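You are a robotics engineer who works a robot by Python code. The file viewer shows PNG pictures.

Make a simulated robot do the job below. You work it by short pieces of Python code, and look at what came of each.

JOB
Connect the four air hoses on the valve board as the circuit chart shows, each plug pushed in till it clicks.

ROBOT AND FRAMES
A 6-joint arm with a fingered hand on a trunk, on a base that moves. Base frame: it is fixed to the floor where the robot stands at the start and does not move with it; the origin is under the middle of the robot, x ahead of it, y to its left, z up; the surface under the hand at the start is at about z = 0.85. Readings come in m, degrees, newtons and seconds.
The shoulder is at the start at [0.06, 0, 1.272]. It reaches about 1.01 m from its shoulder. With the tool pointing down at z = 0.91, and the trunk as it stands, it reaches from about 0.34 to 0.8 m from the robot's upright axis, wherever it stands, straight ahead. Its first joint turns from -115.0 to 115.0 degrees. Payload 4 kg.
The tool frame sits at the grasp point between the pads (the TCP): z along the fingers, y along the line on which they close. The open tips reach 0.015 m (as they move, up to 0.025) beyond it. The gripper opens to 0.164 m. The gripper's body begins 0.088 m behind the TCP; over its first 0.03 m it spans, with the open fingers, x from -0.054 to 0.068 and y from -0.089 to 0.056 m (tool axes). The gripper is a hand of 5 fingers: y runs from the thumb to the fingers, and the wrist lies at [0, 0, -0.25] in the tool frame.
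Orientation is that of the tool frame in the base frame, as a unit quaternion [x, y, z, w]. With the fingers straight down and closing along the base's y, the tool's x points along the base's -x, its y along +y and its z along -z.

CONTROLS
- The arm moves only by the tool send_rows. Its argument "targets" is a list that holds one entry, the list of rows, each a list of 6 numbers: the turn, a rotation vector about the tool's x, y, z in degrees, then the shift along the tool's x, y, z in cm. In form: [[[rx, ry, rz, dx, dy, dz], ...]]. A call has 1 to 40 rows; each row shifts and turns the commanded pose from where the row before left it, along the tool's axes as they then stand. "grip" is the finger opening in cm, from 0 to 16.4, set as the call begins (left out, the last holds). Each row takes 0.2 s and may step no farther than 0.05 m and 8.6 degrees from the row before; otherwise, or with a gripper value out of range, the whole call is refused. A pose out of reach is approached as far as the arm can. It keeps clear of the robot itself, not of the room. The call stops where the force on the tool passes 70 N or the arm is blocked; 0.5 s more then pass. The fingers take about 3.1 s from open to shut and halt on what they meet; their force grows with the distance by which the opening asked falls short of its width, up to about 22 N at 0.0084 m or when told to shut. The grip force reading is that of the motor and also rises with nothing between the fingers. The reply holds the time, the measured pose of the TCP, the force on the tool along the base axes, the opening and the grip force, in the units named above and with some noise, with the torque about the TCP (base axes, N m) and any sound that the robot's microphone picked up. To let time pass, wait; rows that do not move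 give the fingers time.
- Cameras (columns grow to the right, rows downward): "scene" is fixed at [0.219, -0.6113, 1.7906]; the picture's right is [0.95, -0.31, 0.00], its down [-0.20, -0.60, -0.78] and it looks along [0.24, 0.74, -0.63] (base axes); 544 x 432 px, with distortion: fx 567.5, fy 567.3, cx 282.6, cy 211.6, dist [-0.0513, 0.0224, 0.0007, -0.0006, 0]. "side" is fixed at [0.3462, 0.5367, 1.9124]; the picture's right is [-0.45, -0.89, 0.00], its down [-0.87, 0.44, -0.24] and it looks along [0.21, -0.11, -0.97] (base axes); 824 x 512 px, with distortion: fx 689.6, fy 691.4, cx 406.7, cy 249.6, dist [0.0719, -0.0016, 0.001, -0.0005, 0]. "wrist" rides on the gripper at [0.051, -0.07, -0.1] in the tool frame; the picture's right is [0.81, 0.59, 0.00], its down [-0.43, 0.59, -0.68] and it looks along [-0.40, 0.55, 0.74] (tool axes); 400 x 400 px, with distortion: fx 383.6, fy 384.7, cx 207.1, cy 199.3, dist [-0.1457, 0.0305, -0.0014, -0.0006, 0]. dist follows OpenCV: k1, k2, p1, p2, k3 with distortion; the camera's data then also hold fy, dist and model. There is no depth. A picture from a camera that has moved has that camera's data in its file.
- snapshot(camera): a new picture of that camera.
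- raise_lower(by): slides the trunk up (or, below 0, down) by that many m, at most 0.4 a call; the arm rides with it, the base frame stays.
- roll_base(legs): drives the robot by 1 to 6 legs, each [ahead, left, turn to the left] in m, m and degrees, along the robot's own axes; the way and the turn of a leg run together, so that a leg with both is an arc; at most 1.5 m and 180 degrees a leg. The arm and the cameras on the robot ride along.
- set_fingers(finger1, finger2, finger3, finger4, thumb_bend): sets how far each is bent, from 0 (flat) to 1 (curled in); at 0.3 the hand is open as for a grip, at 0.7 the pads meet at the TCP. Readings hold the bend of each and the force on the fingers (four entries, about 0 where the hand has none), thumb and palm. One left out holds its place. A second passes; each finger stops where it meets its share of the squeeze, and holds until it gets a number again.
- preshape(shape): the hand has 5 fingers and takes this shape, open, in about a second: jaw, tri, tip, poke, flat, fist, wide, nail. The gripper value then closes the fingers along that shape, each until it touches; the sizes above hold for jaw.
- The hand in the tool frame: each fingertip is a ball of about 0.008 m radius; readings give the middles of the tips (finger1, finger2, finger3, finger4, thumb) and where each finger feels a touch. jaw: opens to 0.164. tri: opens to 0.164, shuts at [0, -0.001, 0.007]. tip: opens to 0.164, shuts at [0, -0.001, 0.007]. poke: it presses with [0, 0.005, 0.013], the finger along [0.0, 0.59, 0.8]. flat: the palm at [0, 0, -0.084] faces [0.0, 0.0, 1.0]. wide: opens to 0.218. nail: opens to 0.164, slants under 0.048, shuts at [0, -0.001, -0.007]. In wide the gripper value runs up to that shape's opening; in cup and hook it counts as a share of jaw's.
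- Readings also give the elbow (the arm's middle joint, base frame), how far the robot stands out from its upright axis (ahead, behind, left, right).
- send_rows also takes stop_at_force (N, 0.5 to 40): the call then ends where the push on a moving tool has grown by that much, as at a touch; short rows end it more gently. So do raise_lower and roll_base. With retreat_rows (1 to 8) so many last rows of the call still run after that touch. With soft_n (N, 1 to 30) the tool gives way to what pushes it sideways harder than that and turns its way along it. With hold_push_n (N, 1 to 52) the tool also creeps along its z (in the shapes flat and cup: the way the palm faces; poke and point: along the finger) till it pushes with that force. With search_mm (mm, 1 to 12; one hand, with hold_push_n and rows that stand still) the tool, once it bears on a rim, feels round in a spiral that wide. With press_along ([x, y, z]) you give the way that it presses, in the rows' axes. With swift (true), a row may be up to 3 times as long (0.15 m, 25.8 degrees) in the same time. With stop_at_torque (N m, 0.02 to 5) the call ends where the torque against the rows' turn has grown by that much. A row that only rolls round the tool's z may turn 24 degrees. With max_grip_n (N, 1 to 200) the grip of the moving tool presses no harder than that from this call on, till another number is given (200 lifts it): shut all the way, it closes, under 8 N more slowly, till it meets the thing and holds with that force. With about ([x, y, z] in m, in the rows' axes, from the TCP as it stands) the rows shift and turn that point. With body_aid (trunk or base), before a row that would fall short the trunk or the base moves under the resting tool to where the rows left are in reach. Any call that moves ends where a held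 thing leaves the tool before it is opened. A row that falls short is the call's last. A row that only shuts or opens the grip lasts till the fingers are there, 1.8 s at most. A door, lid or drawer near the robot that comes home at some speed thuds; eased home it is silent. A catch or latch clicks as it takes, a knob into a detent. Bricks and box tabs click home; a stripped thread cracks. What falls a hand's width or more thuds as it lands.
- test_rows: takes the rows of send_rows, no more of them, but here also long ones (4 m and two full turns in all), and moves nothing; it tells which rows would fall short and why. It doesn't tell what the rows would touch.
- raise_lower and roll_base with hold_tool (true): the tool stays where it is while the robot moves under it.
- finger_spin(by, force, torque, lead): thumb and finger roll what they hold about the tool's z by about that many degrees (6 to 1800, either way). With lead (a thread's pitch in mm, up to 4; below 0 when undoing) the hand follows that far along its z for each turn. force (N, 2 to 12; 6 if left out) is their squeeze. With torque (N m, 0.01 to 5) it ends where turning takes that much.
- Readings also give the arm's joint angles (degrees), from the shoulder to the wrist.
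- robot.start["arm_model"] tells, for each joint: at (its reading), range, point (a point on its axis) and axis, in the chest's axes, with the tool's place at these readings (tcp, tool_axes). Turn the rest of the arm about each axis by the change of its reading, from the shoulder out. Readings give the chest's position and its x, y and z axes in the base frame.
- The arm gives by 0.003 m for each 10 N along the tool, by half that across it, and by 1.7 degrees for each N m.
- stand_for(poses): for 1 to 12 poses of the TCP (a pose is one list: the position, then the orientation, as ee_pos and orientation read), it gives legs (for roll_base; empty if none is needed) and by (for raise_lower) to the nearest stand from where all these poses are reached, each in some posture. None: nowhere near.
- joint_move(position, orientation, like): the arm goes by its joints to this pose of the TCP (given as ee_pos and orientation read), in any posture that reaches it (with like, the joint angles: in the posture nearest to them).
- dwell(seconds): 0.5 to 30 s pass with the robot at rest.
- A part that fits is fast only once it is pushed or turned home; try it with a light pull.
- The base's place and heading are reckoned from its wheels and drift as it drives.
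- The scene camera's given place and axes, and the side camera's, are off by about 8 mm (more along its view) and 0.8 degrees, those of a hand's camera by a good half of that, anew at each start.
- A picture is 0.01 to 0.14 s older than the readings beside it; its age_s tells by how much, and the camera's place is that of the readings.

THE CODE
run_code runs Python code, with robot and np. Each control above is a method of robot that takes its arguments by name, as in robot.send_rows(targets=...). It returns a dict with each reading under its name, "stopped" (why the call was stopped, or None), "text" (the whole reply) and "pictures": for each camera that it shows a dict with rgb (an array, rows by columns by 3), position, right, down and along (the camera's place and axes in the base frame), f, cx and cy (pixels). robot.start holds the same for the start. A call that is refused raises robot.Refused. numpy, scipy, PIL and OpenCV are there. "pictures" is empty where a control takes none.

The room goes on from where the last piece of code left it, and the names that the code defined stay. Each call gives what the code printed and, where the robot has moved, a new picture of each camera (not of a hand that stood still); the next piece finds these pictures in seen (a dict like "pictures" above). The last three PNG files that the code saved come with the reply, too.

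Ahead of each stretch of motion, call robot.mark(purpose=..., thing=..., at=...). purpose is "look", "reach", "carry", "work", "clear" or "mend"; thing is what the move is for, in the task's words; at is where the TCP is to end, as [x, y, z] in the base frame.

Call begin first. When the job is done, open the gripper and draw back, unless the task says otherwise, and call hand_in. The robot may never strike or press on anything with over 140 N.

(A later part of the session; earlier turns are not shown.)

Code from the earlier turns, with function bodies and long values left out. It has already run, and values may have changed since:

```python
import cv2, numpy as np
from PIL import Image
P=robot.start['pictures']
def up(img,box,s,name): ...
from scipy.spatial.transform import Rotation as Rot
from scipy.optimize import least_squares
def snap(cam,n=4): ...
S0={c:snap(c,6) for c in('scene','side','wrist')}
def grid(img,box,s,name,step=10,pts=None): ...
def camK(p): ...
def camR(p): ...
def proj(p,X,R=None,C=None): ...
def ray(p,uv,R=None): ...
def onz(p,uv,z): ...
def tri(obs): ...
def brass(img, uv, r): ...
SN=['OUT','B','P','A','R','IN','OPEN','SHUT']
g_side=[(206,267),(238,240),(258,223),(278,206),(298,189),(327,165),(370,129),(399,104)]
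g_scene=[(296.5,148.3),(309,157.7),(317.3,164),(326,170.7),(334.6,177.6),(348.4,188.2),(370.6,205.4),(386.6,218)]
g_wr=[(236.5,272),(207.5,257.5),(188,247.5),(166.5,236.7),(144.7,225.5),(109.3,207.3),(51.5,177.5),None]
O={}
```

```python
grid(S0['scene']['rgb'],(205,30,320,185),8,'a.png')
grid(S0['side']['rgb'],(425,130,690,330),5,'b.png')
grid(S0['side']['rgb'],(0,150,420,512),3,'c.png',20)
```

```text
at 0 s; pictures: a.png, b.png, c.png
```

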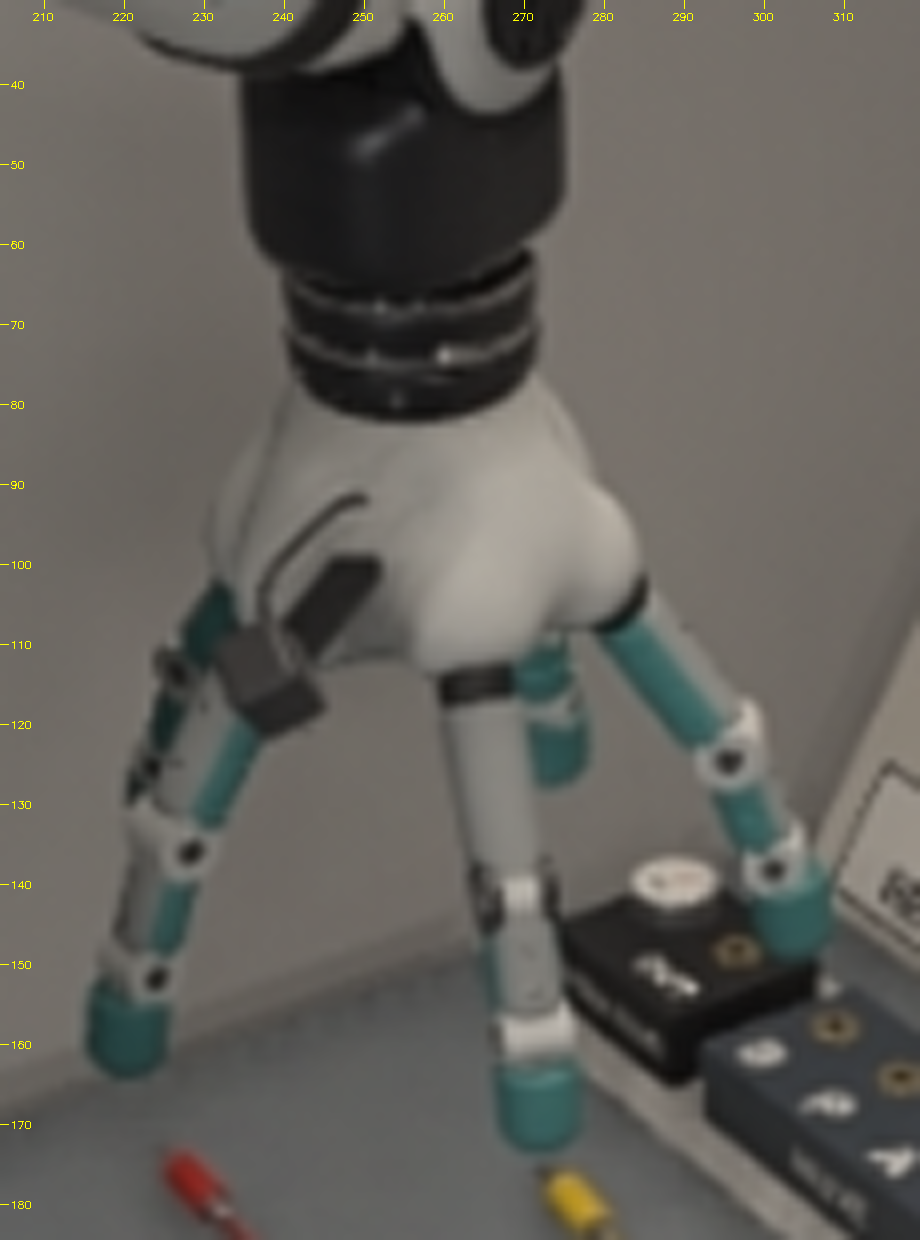

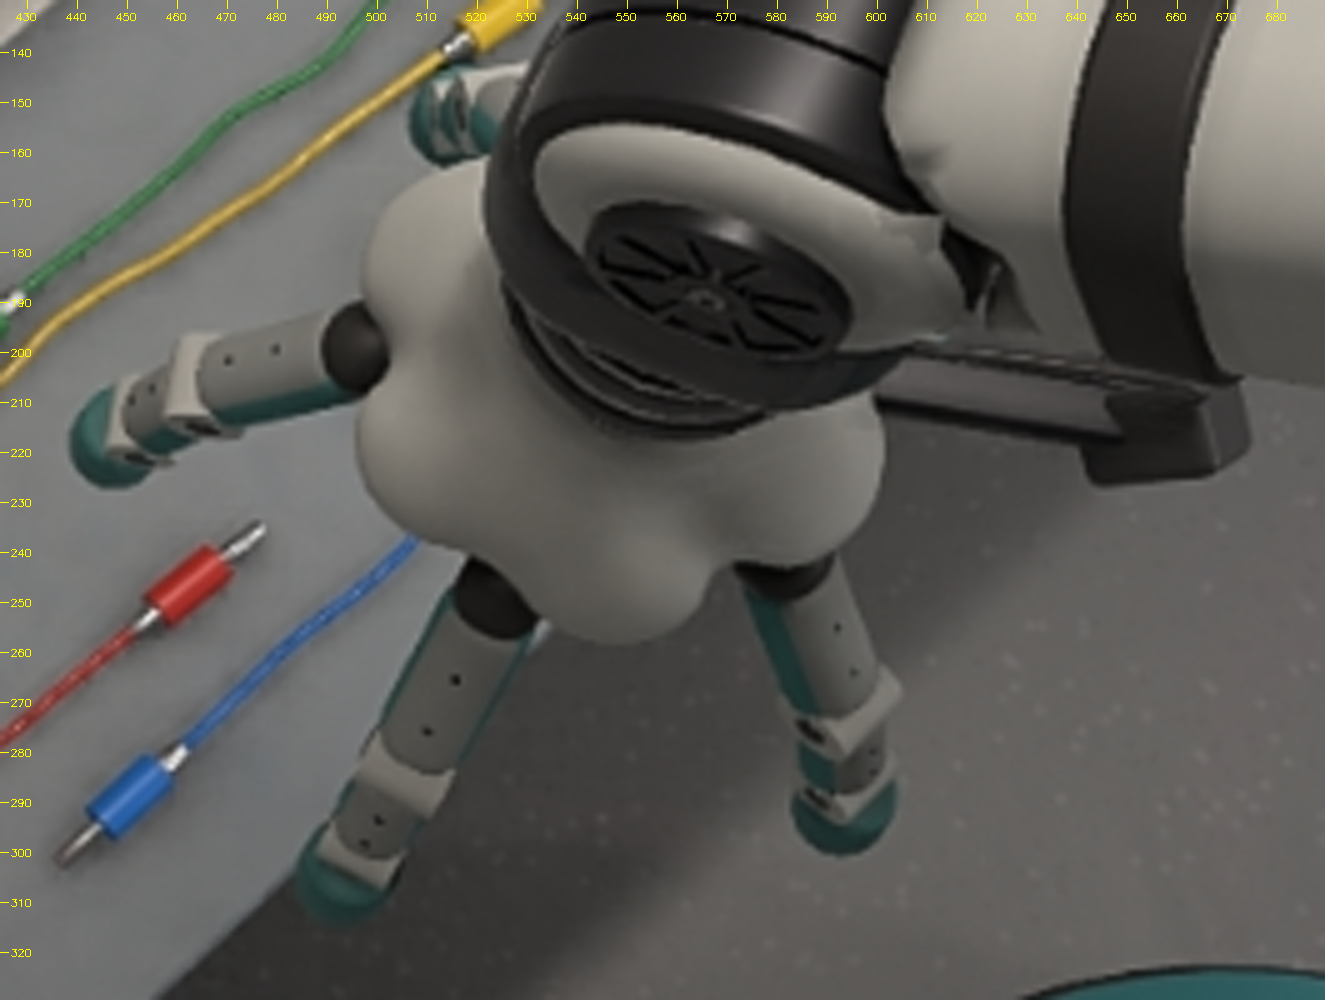

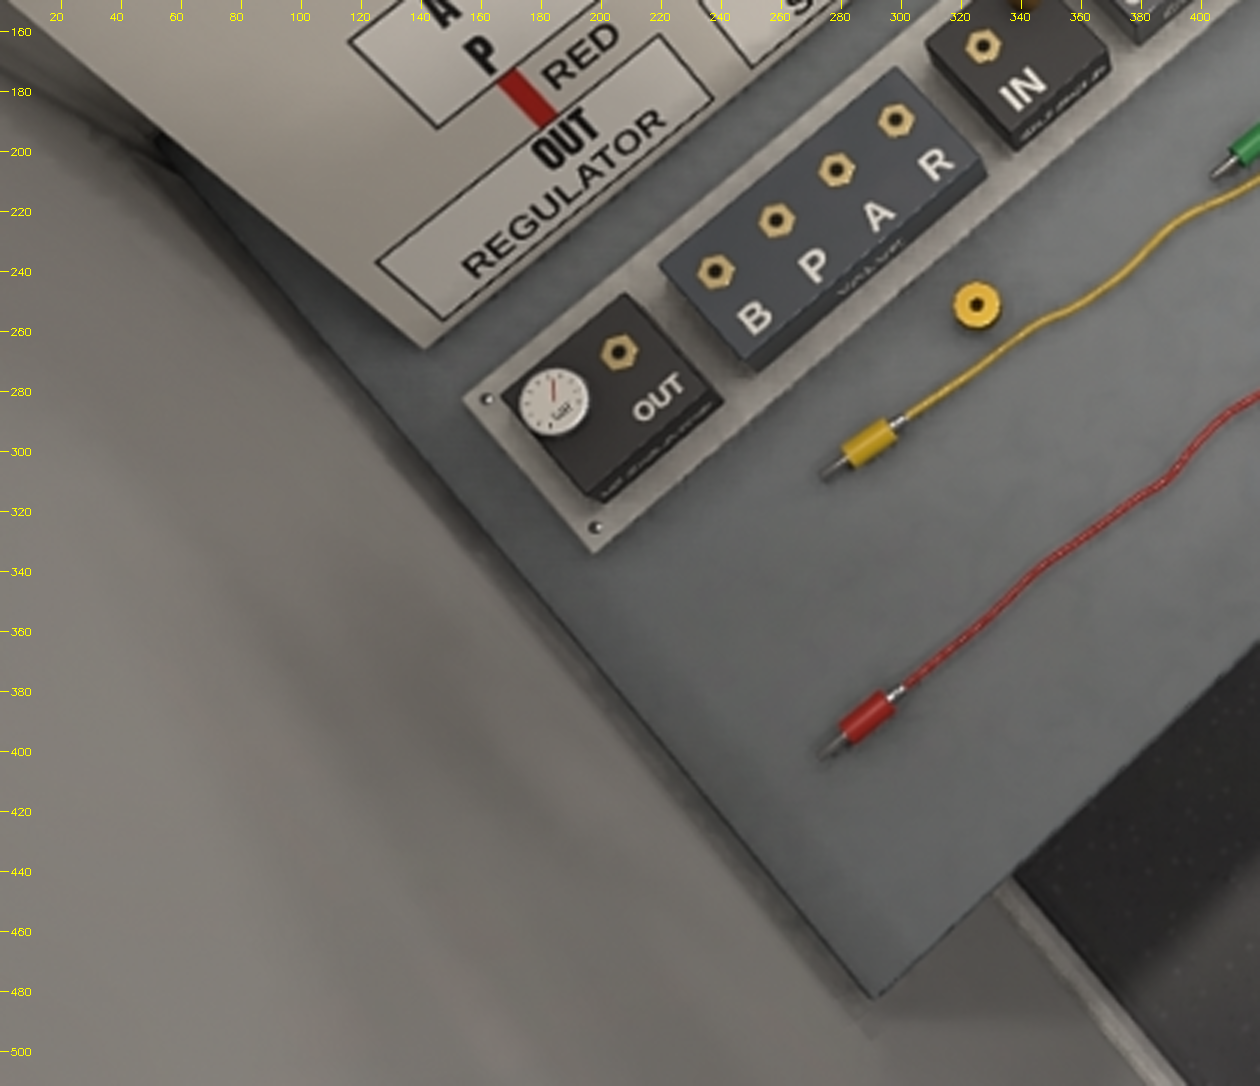

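```python
def colmask(img,col):
    f=img.astype(np.float32); R_,G_,B_=f[...,0],f[...,1],f[...,2]; s=f.sum(-1)+30
    if col=='red': return (R_-np.maximum(G_,B_))/s
    if col=='green': return (G_-np.maximum(R_,B_*0.9))/s
    if col=='blue': return (B_-np.maximum(R_,G_*0.8)*1.0-0.1*G_)/s
    if col=='yellow': return (np.minimum(R_,G_*1.15)-B_)/s
def blob(img,uv,col,r,openpx,show=False):
    s=6;x0=max(int(uv[0])-r,0);y0=max(int(uv[1])-r,0)
    c=cv2.resize(img[y0:y0+2*r+1,x0:x0+2*r+1].astype(np.float32),None,fx=s,fy=s,interpolation=cv2.INTER_CUBIC)
    Rr,G,B=c[...,0],c[...,1],c[...,2]
    g={'red':Rr-(G+B)/2,'green':G-(Rr+B)/2,'blue':B-Rr,'yellow':(Rr+G)/2-B}[col]
    bg=np.median(g); th=bg+0.42*(np.percentile(g,97)-bg)
    m=(g>th).astype(np.uint8); k=int(openpx*s)|1
    m=cv2.morphologyEx(m,cv2.MORPH_CLOSE,np.ones((5,5),np.uint8))
    m=cv2.morphologyEx(m,cv2.MORPH_OPEN,cv2.getStructuringElement(cv2.MORPH_ELLIPSE,(k,k)))
    cs,_=cv2.findContours(m,cv2.RETR_EXTERNAL,cv2.CHAIN_APPROX_NONE)
    ctr=((uv[0]-x0+.5)*s,(uv[1]-y0+.5)*s)
    kk=max(cs,key=lambda q:cv2.pointPolygonTest(q,ctr,True)); M=cv2.moments(kk)
    cen=np.array([x0+(M['m10']/M['m00']+0.5)/s-0.5,y0+(M['m01']/M['m00']+0.5)/s-0.5])
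    ang=0.5*np.arctan2(2*M['mu11'],M['mu20']-M['mu02']); rect=cv2.minAreaRect(kk)
    return cen,np.degrees(ang),np.array(sorted(rect[1]))/s
PL={'redL':('red',{'side':(288.5,389),'scene':(228.5,177),'wrist':(343.5,190)}),
'redR':('red',{'side':(462.5,246.5),'scene':(292,246),'wrist':(160.5,36.5)}),
'yelL':('yellow',{'side':(289.5,297),'scene':(276.5,179.5),'wrist':(254,203.5)}),
'yelR':('yellow',{'side':(524.5,132.5),'scene':(369.3,284.5)}),
'grnL':('green',{'side':(417.5,197),'scene':(327.5,230),'wrist':(110,102.5)}),
'grnR':('green',{'side':(564,74.5),'scene':(415.3,312.3)}),
'bluL':('blue',{'side':(450.5,289),'scene':(266,238),'wrist':(222.5,43.5)}),
'bluR':('blue',{'scene':(387.5,358.5)})}
for n,(col,d) in PL.items():
    O[n]={}
    for c,uv in d.items():
        b=blob(S0[c]['rgb'],uv,col,{'side':14,'scene':11,'wrist':18}[c],{'side':4,'scene':3.2,'wrist':6}[c]); O[n][c]=b[0]
        print(n,c,b)
O['nut']={'side':np.array([325.3,251.0]),'scene':np.array([299.8,192.0]),'wrist':np.array([200.5,185.0])}
O['scr1']={'side':np.array([446.0,112.2]),'scene':np.array([386.0,248.6])}
O['scr2']={'side':np.array([409.3,75.0]),'scene':np.array([412.7,234.6])}
O['scr3']={'side':np.array([198.2,325.2]),'wrist':np.array([283.3,256.5])}
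O['hole']={'side':np.array([517.7,72.9]),'scene':np.array([416.7,287.2])}
O['scr4']={'side':np.array([625.2,66.2]),'scene':np.array([424.2,350.6])}
ee0=np.array(robot.start['ee_pos']);R0=Rot.from_quat(robot.start['orientation']).as_matrix()
tipsT=np.array([[0.0856,-0.0278,0.007],[0.0529,0.0728,0.007],[-0.0529,0.0728,0.007],[-0.0856,-0.0278,0.007],[0,-0.09,0.007]])
tipsW=ee0+tipsT@R0.T
KN=[('scene',tipsW[0],(220.4,159.4)),('scene',tipsW[4],(271.7,168.5)),('scene',tipsW[3],(304,144.7)),('scene',tipsW[2],(273.6,123.5)),
('side',tipsW[0],(593.3,290.5)),('side',tipsW[1],(493.6,303.8)),('side',tipsW[2],(448.3,217.3)),('side',tipsW[3],(515.5,153.0)),('wrist',tipsW[2],(205.2,308.5))]
for c,X,uv in KN: print(c,proj(S0[c],X)[0]-uv)
```

```text
redL side (array([288.4843, 388.6148]), np.float64(-39.375411790682165), array([ 9.4359, 18.7992]))
redL scene (array([228.6432, 177.1126]), np.float64(47.13441062695235), array([5.839, 8.388]))
redL wrist (array([344.573 , 191.0545]), np.float64(38.74716385219365), array([ 9.409 , 14.8864]))
redR side (array([462.5132, 246.4244]), np.float64(-39.347289417803196), array([ 9.0025, 16.9271]))
redR scene (array([291.8152, 245.8887]), np.float64(47.79050847256038), array([ 6.1283, 10.3404]))
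redR wrist (array([160.0783,  36.9138]), np.float64(39.305364904697484), array([12.4771, 24.9319]))
yelL side (array([289.2118, 297.0774]), np.float64(-34.838551193961685), array([ 9.1629, 17.8692]))
yelL scene (array([276.5237, 179.7634]), np.float64(44.24854667378296), array([5.7747, 8.6031]))
yelL wrist (array([253.7339, 204.1757]), np.float64(37.853308367045024), array([ 9.1101, 15.5913]))
yelR side (array([524.9154, 131.9939]), np.float64(-34.460460609263095), array([ 8.7303, 16.4034]))
yelR scene (array([369.0977, 284.2569]), np.float64(47.547492319426674), array([ 6.1644, 11.3888]))
grnL side (array([418.185 , 196.6928]), np.float64(-40.05306493670175), array([ 8.7622, 16.4434]))
grnL scene (array([327.3887, 230.3924]), np.float64(40.01631237765361), array([5.8926, 9.3102]))
grnL wrist (array([109.4111, 103.0332]), np.float64(33.40966830438652), array([11.0478, 22.0031]))
grnR side (array([565.0736,  74.5581]), np.float64(-40.670583825346085), array([ 8.585 , 16.0263]))
grnR scene (array([414.9713, 312.1452]), np.float64(43.58292650257426), array([ 6.3744, 12.373 ]))
bluL side (array([450.8157, 288.6563]), np.float64(-43.03877999333647), array([ 9.1572, 17.0845]))
bluL scene (array([265.8757, 238.0791]), np.float64(42.78115688604329), array([6.0104, 9.3102]))
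bluL wrist (array([222.7155,  43.8663]), np.float64(38.09525228436261), array([12.5419, 23.9291]))
bluR scene (array([387.2015, 358.2666]), np.float64(44.987421765126115), array([ 6.8354, 13.5529]))
scene [-5.8222 -2.9612]
scene [-5.9206 -2.6766]
scene [-6.6733 -2.9307]
scene [-6.2321 -3.0186]
side [-14.084    1.7115]
side [-11.1264   2.9236]
side [-10.9374   4.8282]
side [-12.5083   5.836 ]
wrist [ 5.2938 -3.5985]
at 0 s; pictures: none, as the robot has not moved
```

```python
# nominal wrist mount in tool frame
Cw0=R0.T@(S0['wrist']['position']-ee0); Rw0=camR(S0['wrist'])@R0   # tool->cam
print(Cw0,Rw0)
WV={'w0':dict(p=ee0,R=R0)}      # wrist views: tool pose
OBS=[]  # (view, point name, uv, sigma)
for n,d in O.items():
    for c,uv in d.items():
        OBS.append(('w0' if c=='wrist' else c,n,np.array(uv,float),0.3 if n in SN else 0.5))
KNO=[(c,'w0',tipsT[i],np.array(uv),0.7) for (c,X,uv),i in zip(KN[:-1],[0,4,3,2,0,1,2,3])]   # cam, pose, tool point
KNW=[(tipsT[2],np.array([205.2,308.5]),3.0)]
XW={}  # direct priors on points: name->(X,sig)
CAL={}
def ba(verbose=True):
    names=sorted({o[1] for o in OBS}); views=list(WV)
    def cams(x):
        out={}
        for i,c in enumerate(('scene','side')):
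            out[c]=(Rot.from_rotvec(x[6*i:6*i+3]).as_matrix()@camR(S0[c]),S0[c]['position']+x[6*i+3:6*i+6])
        Rm=Rot.from_rotvec(x[12:15]).as_matrix()@Rw0; Cm=Cw0+x[15:18]; poses={}
        for j,v in enumerate(views):
            d=x[18+6*j:24+6*j]; Rt=Rot.from_rotvec(d[:3]).as_matrix()@WV[v]['R']; pt=WV[v]['p']+d[3:]
            poses[v]=(Rt,pt); out[v]=(Rm@Rt.T,pt+Rt@Cm)
        return out,Rm,Cm,poses
    n0=18+6*len(views)
    x0=np.zeros(n0+3*len(names)); c0,_,_,_=cams(x0)
    for i,n in enumerate(names):
        if n in CAL.get('X',{}): x0[n0+3*i:n0+3*i+3]=CAL['X'][n]; continue
        ob=[o for o in OBS if o[1]==n]
        ps=[]
        for o in ob:
            p=dict(S0[o[0] if o[0] in('scene','side') else 'wrist']); Rr,C=c0[o[0]]; p.update(position=C,right=Rr[0],down=Rr[1],along=Rr[2]); ps.append((p,o[2]))
        x0[n0+3*i:n0+3*i+3]=tri(ps)[0] if len(ps)>1 else onz(ps[0][0],ps[0][1],0.857)[0]
    idx={n:i for i,n in enumerate(names)}
    byv={}
    for o in OBS: byv.setdefault(o[0],[]).append(o)
    def res(x,det=False):
        cs,Rm,Cm,poses=cams(x); X=x[n0:].reshape(-1,3); r=[]; D=[]
        for v,ob in byv.items():
            p=S0[v if v in('scene','side') else 'wrist']
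            e=proj(p,X[[idx[o[1]] for o in ob]],*cs[v])-np.array([o[2] for o in ob]); r.append((e/np.array([o[3] for o in ob])[:,None]).ravel())
            if det: D+= [(v,o[1],ee) for o,ee in zip(ob,e)]
        for c,v,T,uv,s in KNO:
            e=proj(S0[c],poses[v][1]+poses[v][0]@T,*cs[c])[0]-uv; r.append(e/s)
            if det: D.append((c,'tip',e))
        for T,uv,s in KNW:
            e=proj(S0['wrist'],T,Rm,Cm)[0]-uv; r.append(e/s)
            if det: D.append(('wrist','tip',e))
        for i in range(2): r+= [x[6*i:6*i+3]/np.radians(0.7),x[6*i+3:6*i+6]/0.008]
        r+=[x[12:15]/np.radians(0.45),x[15:18]/0.004]
        for j,v in enumerate(views): r+=[x[18+6*j:21+6*j]/np.radians(WV[v].get('sr',0.12)),x[21+6*j:24+6*j]/WV[v].get('sp',0.0004)]
        S=X[[idx[n] for n in SN]]; r.append((S[:,2]-S[:,2].mean())/0.0002)
        u=S[-1,:2]-S[0,:2];u/=np.linalg.norm(u); l=(S[:,:2]-S[:,:2].mean(0))@np.array([-u[1],u[0]]); r.append(l/0.0002)
        Z=X[[idx[n] for n in names if n[:3] in('red','yel','grn','blu')],2]; r.append((Z-Z.mean())/0.0005)
        for n,(Xp,sg) in XW.items(): r.append((X[idx[n]]-Xp)/sg)
        return D if det else np.concatenate(r)
    s=least_squares(res,x0,loss='soft_l1',f_scale=2,x_scale=0.001)
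    cs,Rm,Cm,poses=cams(s.x); X=s.x[n0:].reshape(-1,3)
    cov=np.linalg.inv(s.jac.T@s.jac); sd=np.sqrt(np.diag(cov))
    CAL.update(cs=cs,Rm=Rm,Cm=Cm,X={n:X[i] for n,i in idx.items()},poses=poses,sd={n:sd[n0+3*i:n0+3*i+3] for n,i in idx.items()})
    if verbose:
        print('cost',s.cost,len(s.fun)-len(s.x),'cam',np.degrees(s.x[[0,1,2,6,7,8,12,13,14]]).round(2),(s.x[[3,4,5,9,10,11,15,16,17]]*1e3).round(1),'sd mount',(sd[15:18]*1e3).round(1))
        for n in SN+[n for n in names if n not in SN]: print(n,X[idx[n]],(CAL['sd'][n]*1e3).round(1))
        print([(a,b,e.round(1).tolist()) for a,b,e in res(s.x,True) if np.abs(e).max()>0.8])
def cal(c,p=None,pose=None):
    q=dict(S0[c] if p is None else p)
    if c=='wrist':
        Rt,pt=pose; Rr,C=CAL['Rm']@Rt.T,pt+Rt@CAL['Cm']
    else: Rr,C=CAL['cs'][c]
    q.update(position=C,right=Rr[0],down=Rr[1],along=Rr[2]); return q
ba()
```

```text
[ 0.0492 -0.0701 -0.1021] [[ 0.8074  0.59   -0.0007]
 [-0.4346  0.5939 -0.6771]
 [-0.3991  0.547   0.7359]]
cost 7.764751681259089 88 cam [-0.36  0.59 -0.2   0.11  0.69  0.28 -0.15 -0.28  0.48] [  0.9   6.5  -5.9   0.7   2.1 -11.9   0.3   2.2   2.8] sd mount [1.6 1.6 1.6]
OUT [0.6805 0.7191 0.8939] [2.4 2.9 2.8]
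B [0.6974 0.6605 0.8939] [2.3 2.7 2.8]
P [0.7084 0.6226 0.8939] [2.3 2.5 2.8]
A [0.7193 0.5848 0.894 ] [2.2 2.4 2.8]
R [0.7302 0.547  0.8939] [2.2 2.2 2.8]
IN [0.7466 0.4903 0.894 ] [2.2 2.1 2.8]
OPEN [0.7712 0.4053 0.894 ] [2.3 1.9 2.8]
SHUT [0.7881 0.3466 0.8939] [2.3 2.  2.8]
bluL [0.4933 0.4037 0.8633] [1.6 1.7 2.6]
bluR [ 0.6173 -0.0138  0.8633] [2.5 2.3 2.7]
grnL [0.6465 0.3827 0.8633] [2.1 1.8 2.7]
grnR [0.7261 0.0754 0.8633] [2.6 2.2 2.7]
hole [0.7652 0.1413 0.8604] [2.7 2.2 3.3]
nut [0.6314 0.5506 0.867 ] [2.1 2.3 3. ]
redL [0.4671 0.6855 0.8633] [1.9 2.7 2.7]
redR [0.5443 0.3573 0.8632] [1.7 1.7 2.7]
scr1 [0.756  0.278  0.8611] [2.5 2.1 3.2]
scr2 [0.8409 0.3024 0.8622] [2.9 2.3 3.4]
scr3 [0.6136 0.7692 0.861 ] [2.5 3.4 3.4]
scr4 [ 0.696  -0.0192  0.8612] [2.8 2.4 3.5]
yelL [0.5909 0.6298 0.8633] [2.1 2.6 2.7]
yelR [0.6675 0.181  0.8633] [2.3 2.  2.7]
[('side', 'tip', [-0.5, -0.9])]
at 0 s; pictures: none, as the robot has not moved
```

```python
sc=cal('scene');sd_=cal('side')
def onplane(p,uv,P0,N):
    d=ray(p,uv)[0];C=p['position'];return C+d*((P0-C)@N/(d@N))
for fi,az,pts in((3,198,[(295.7,124.4),(301.2,138.1),(281.5,104.5),(304,144.7)]),(0,-18,[(228.3,136.0),(223.8,151.8)])):
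    rad=R0@np.array([np.cos(np.radians(az)),np.sin(np.radians(az)),0]);N=np.cross(rad,[0,0,1.])
    if N@(sc['position']-ee0)<0:N=-N
    for k,uv in enumerate(pts):
        X=onplane(sc,uv,ee0+N*(0.008 if k<2 else 0),N); print(fi+1,k,'r',round((X-ee0)@rad,4),'z',round(ee0[2]-X[2],4))
XS=np.array([CAL['X'][n] for n in SN]);U=XS[-1]-XS[0];U[2]=0;U/=np.linalg.norm(U);Nn=np.array([-U[1],U[0],0]);print(U,Nn)
def st(X): X=np.atleast_2d(X)-CAL['X']['OUT'];return np.c_[X@U,X@Nn].round(4)
for n in CAL['X']: print(n,st(CAL['X'][n]))
ZT=0.8565
for nm,c,uv,z in[('table corner',sd_,(291.3,482),ZT),('table edge',sd_,(455,330),ZT),('table edge',sc,(383,400),ZT),('chartL',sd_,(141,265.5),ZT),('chartR',sd_,(343.5,100),ZT),('plate FL',sd_,(197.5,333.5),ZT+.004),('plate FR',sd_,(454,113),ZT+.004),
  ('valve FL top',sd_,(248,268.5),0.892),('valve BL top',sd_,(219.5,238),0.892),('orange1',sc,(318.3,280),ZT),('orange2',sc,(341.5,285.7),ZT),('orange top',sc,(345,269.5),ZT+.025),('turntable corner',sc,(407,356.5),ZT+.005),('jig',sc,(418.5,295),ZT+.003),('jig tray',sc,(403,266),ZT+.01)]:
    X=onz(c,uv,z)[0];print(nm,X,st(X))
print('chart top', tri([(sc,(347,51.5)),(sd_,(-10,130))]))
X,e=tri([(sc,(358.3,87)),(sd_,(66,114.3))]);print('chart box',X,st(X),e)
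X,e=tri([(sc,(358.8,187.3)),(sd_,(339.7,143.5))]);print('silencer top',X,st(X),e)
X,e=tri([(sc,(288.8,139.6)),(sd_,(184.2,283.3))]);print('gauge top',X,st(X),e)
```

```text
4 0 r 0.0736 z -0.044
4 1 r 0.0846 z -0.0129
4 2 r 0.0464 z -0.0832
4 3 r 0.0907 z 0.0075
1 0 r 0.073 z -0.0439
1 1 r 0.0856 z -0.0133
[ 0.2776 -0.9607  0.    ] [0.9607 0.2776 0.    ]
A [[0.1398 0.    ]]
B [[ 0.061 -0.   ]]
IN [[0.2381 0.    ]]
OPEN [[0.3266 0.    ]]
OUT [[0. 0.]]
P [[0.1004 0.    ]]
R [[ 0.1792 -0.    ]]
SHUT [[0.3877 0.    ]]
bluL [[ 0.2511 -0.2673]]
bluR [[ 0.6865 -0.2642]]
grnL [[ 0.3137 -0.126 ]]
grnR [[ 0.6311 -0.1349]]
hole [[ 0.5785 -0.079 ]]
nut [[ 0.1482 -0.0939]]
redL [[-0.027  -0.2143]]
redR [[ 0.3098 -0.2313]]
scr1 [[ 0.4447 -0.05  ]]
scr2 [[0.4448 0.0384]]
scr3 [[-0.0667 -0.0503]]
scr4 [[ 0.7136 -0.19  ]]
yelL [[ 0.0609 -0.1108]]
yelR [[ 0.5133 -0.1618]]
table corner [0.3475 0.7346 0.8565] [[-0.1073 -0.3155]]
table edge [0.4354 0.426  0.8565] [[ 0.2135 -0.3169]]
table edge [ 0.5715 -0.0923  0.8565] [[ 0.7492 -0.3299]]
chartL [0.7393 0.8135 0.8565] [[-0.0744  0.0827]]
chartR [0.8518 0.4175 0.8565] [[0.3373 0.0809]]
plate FL [0.6027 0.7749 0.8605] [[-0.0752 -0.0592]]
plate FR [0.749  0.2669 0.8605] [[ 0.4535 -0.0597]]
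valve FL top [0.6513 0.6647 0.892 ] [[ 0.0442 -0.0431]]
valve BL top [0.7135 0.6844 0.892 ] [[0.0424 0.0222]]
orange1 [0.5667 0.2356 0.8565] [[ 0.4329 -0.2435]]
orange2 [0.6099 0.2024 0.8565] [[ 0.4767 -0.2113]]
orange top [0.626  0.2247 0.8815] [[ 0.4598 -0.1895]]
turntable corner [ 0.657  -0.0213  0.8615] [[ 0.7047 -0.2281]]
jig [0.7587 0.1199 0.8595] [[ 0.5974 -0.0912]]
jig tray [0.7642 0.2066 0.8665] [[ 0.5156 -0.0618]]
chart top (array([0.8777, 0.8441, 1.1137]), [array([-0.0866,  0.0538]), array([-0.1114, -0.2387])])
chart box [0.9005 0.78   1.0318] [[0.0025 0.2283]] [array([ 2.6885, -1.6565]), array([2.9631, 6.6976])]
silencer top [0.761  0.46   0.9157] [[0.2712 0.0054]] [array([ 0.0059, -0.0026]), array([0.0032, 0.0105])]
gauge top [0.6681 0.7544 0.9061] [[-0.0373 -0.0021]] [array([-0.0307,  0.0108]), array([-0.0211, -0.0621])]
at 0 s; pictures: none, as the robot has not moved
```

```python
def show(r):
    print(r['text'] if 'text' in r else r)
robot.mark(purpose='reach',thing='yellow hose plug',at=[0.6675,0.181,0.865])
r=robot.preshape(shape='poke'); show(r)
a=snap('scene',2);b=snap('side',2)
grid(a['rgb'],(205,60,320,185),7,'a.png');grid(b['rgb'],(425,130,690,330),4,'b.png')
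```

```text
t: 1.6
ee_pos: [0.4672, 0.3377, 1.1825]
orientation: [0.0, 1.0, 0.0, -0.001]
ft_force: [0.3, -0.4, -0.3]
ft_torque: [0.04, 0.0, -0.01]
finger_gap: 0.0001
grasp_force: 0.1
shape: poke
bend: [0.76, 0.76, 0.75, 0.76, 0.79]
finger forces: [0.0, 0.0, 0.1, 0.0, 0.0, 0.1]
fingertips: [[0.0243, -0.0068, -0.0295], [0.0152, 0.0203, -0.0292], [-0.016, 0.0208, -0.0296], [-0.0237, -0.0075, -0.0293], [-0.0004, 0.0031, 0.0049]]
joint angles: [-39.5, 19.2, 0.0, 99.3, 0.0, 61.5, -50.5]
elbow: [0.1763, 0.097, 1.5937]
trunk travel left (down, up): [-0.8, 0.19]
robot x, y, heading: [0.0017, 0.002, 0.0]
stands out: [0.552, 0.308, 0.412, 0.308]
chest position: [0.0026, 0.0023, 1.2716]
chest axes: [[1.0, 0.0, -0.001], [0.0, 1.0, -0.002], [0.001, 0.002, 1.0]]
at 2 s; pictures: scene, wrist, side, a.png, b.png
```

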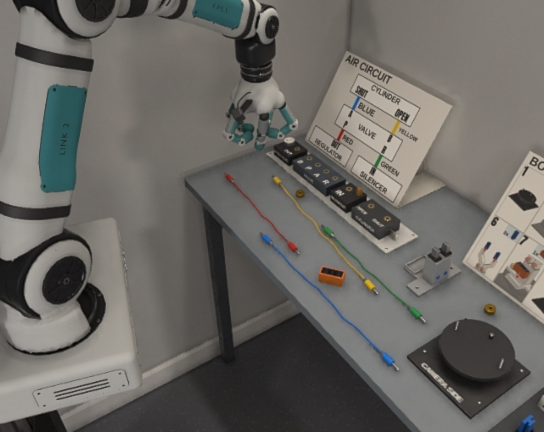

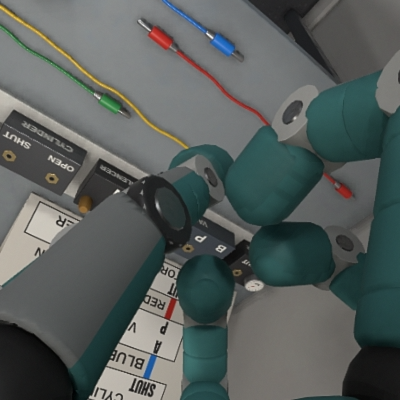

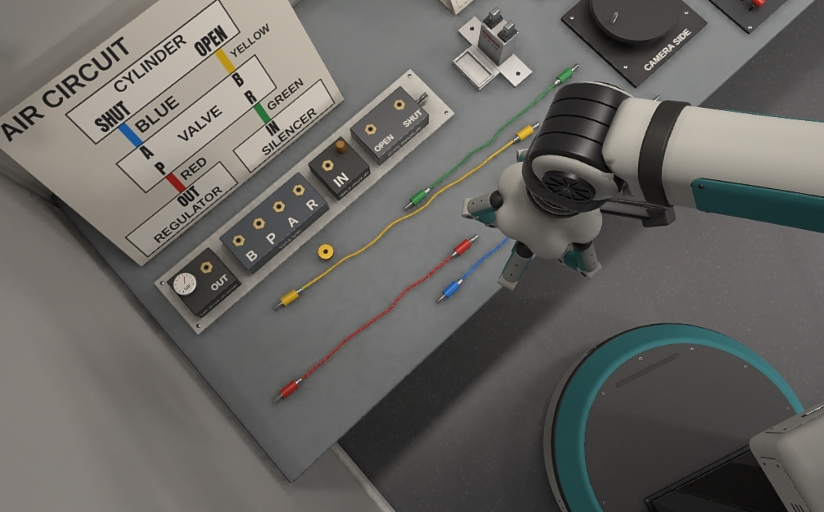

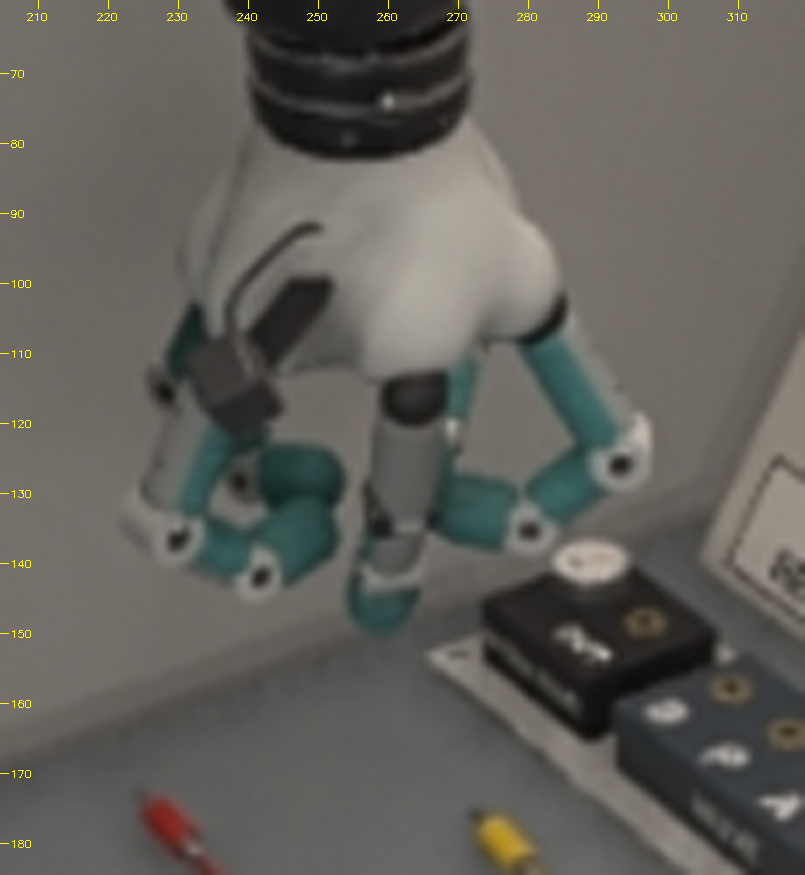

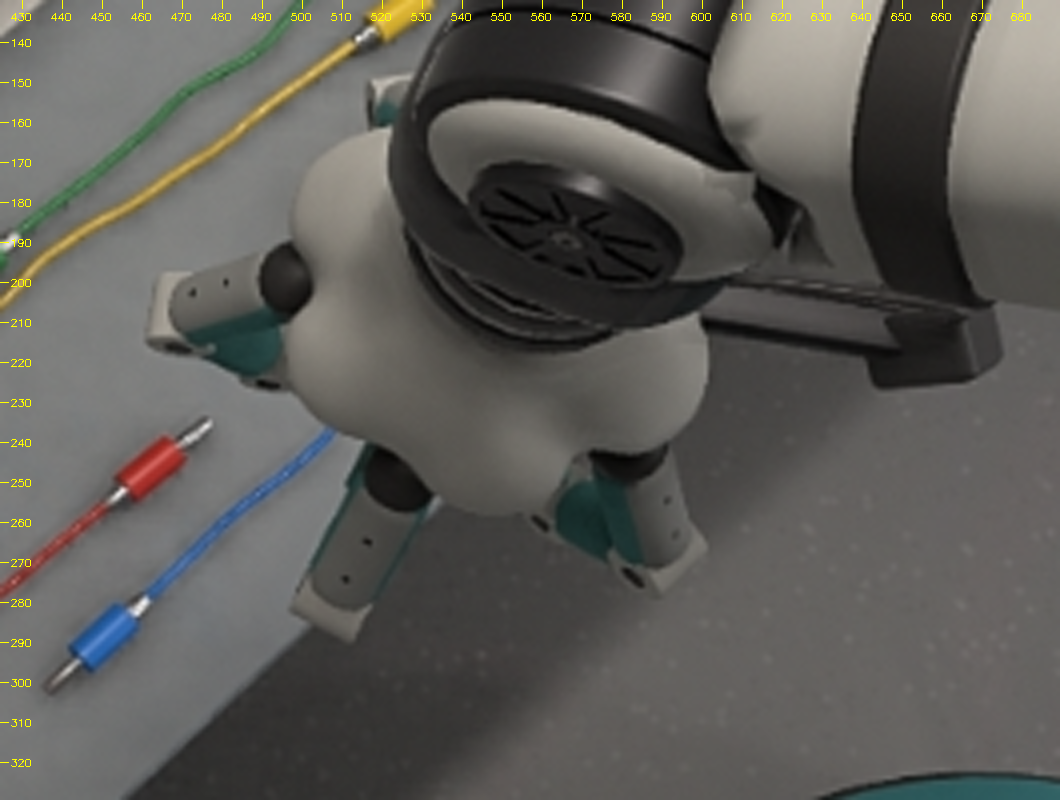

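```python
r=robot.set_fingers(thumb_bend=0.635,finger3=0.635); show(r)
a=snap('scene',4);b=snap('side',2);w=snap('wrist',4)
grid(a['rgb'],(215,90,305,160),10,'a.png',5);grid(w['rgb'],(0,0,400,400),3,'b.png',20)
```

```text
t: 3.6
ee_pos: [0.4663, 0.3373, 1.1829]
orientation: [0.0, 1.0, 0.0, -0.001]
ft_force: [0.8, -0.4, 0.2]
mean force: [-0.04, -0.09, 0.01]
ft_torque: [-0.03, 0.01, -0.01]
finger_gap: 0.0352
grasp_force: 0.0
shape: fingers
bend: [0.75, 0.75, 0.8, 0.75, 0.64]
finger forces: [0.0, 0.1, 0.0, 0.1, 0.1, 0.1]
fingertips: [[0.0261, -0.0075, -0.0325], [0.0163, 0.0217, -0.0319], [-0.0025, 0.0038, -0.0199], [-0.0264, -0.0081, -0.0323], [-0.0002, -0.025, 0.0073]]
joint angles: [-39.5, 19.0, 0.0, 99.4, 0.0, 61.6, -50.5]
elbow: [0.1759, 0.0948, 1.5952]
trunk travel left (down, up): [-0.8, 0.19]
robot x, y, heading: [0.0017, 0.002, 0.0]
stands out: [0.553, 0.308, 0.413, 0.308]
chest position: [0.0026, 0.0023, 1.2716]
chest axes: [[1.0, 0.0, -0.001], [0.0, 1.0, -0.002], [0.001, 0.002, 1.0]]
at 4 s; pictures: scene, wrist, side, a.png, b.png
```

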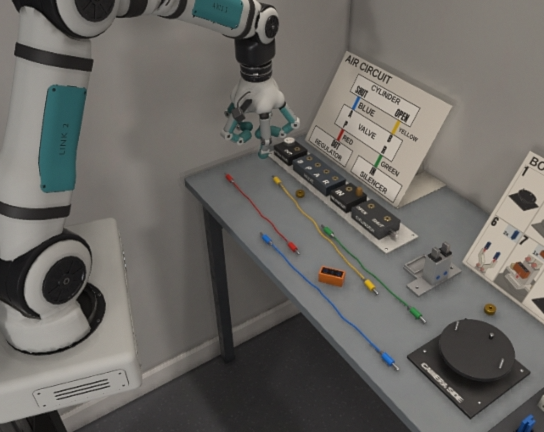

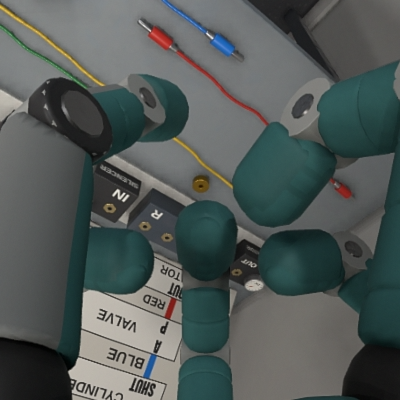

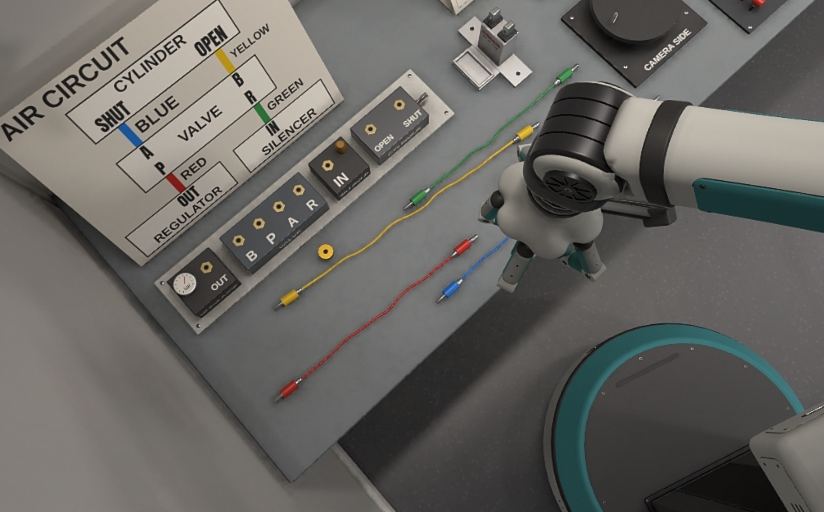

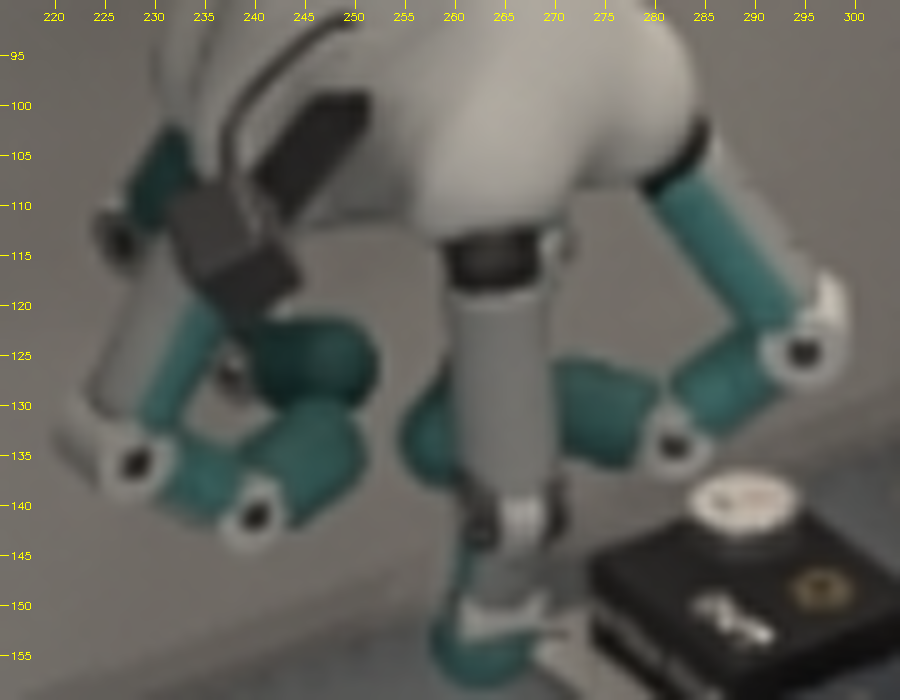

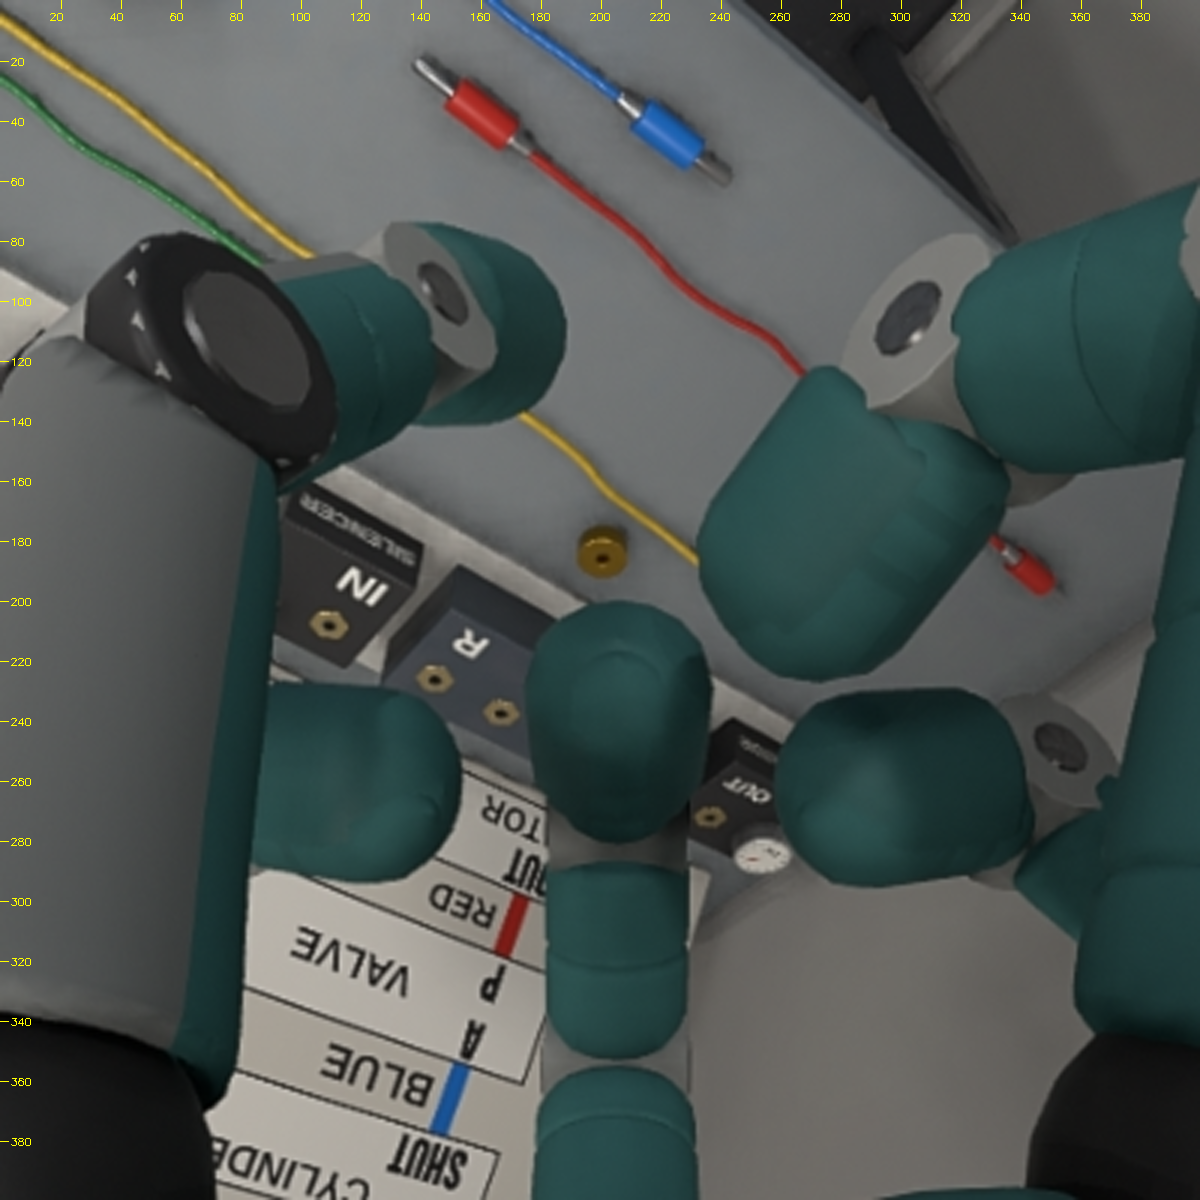

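```python
r=robot.set_fingers(finger3=0.635); show(r)
a=snap('scene',4);w=snap('wrist',4)
grid(a['rgb'],(215,90,305,160),10,'a.png',5);grid(w['rgb'],(0,0,400,400),3,'b.png',20)
```

```text
t: 5.0
ee_pos: [0.466, 0.337, 1.1826]
orientation: [0.0, 1.0, 0.0, -0.001]
ft_force: [0.8, -0.1, -0.1]
mean force: [0.03, 0.16, 0.34]
ft_torque: [0.0, 0.02, -0.01]
finger_gap: 0.0313
grasp_force: 0.1
shape: fingers
bend: [0.75, 0.75, 0.72, 0.75, 0.64]
finger forces: [0.1, 0.0, 0.0, 0.0, 0.0, 0.1]
fingertips: [[0.0261, -0.0075, -0.0325], [0.0163, 0.0217, -0.0319], [-0.0066, 0.01, -0.0031], [-0.0264, -0.0081, -0.0323], [0.0004, -0.0202, 0.005]]
joint angles: [-39.5, 18.9, 0.0, 99.5, 0.0, 61.6, -50.5]
elbow: [0.1759, 0.0948, 1.5952]
trunk travel left (down, up): [-0.8, 0.19]
robot x, y, heading: [0.0017, 0.002, 0.0]
stands out: [0.553, 0.308, 0.413, 0.308]
chest position: [0.0026, 0.0023, 1.2716]
chest axes: [[1.0, 0.0, -0.001], [0.0, 1.0, -0.002], [0.001, 0.002, 1.0]]
at 5 s; pictures: scene, wrist, side, a.png, b.png
```

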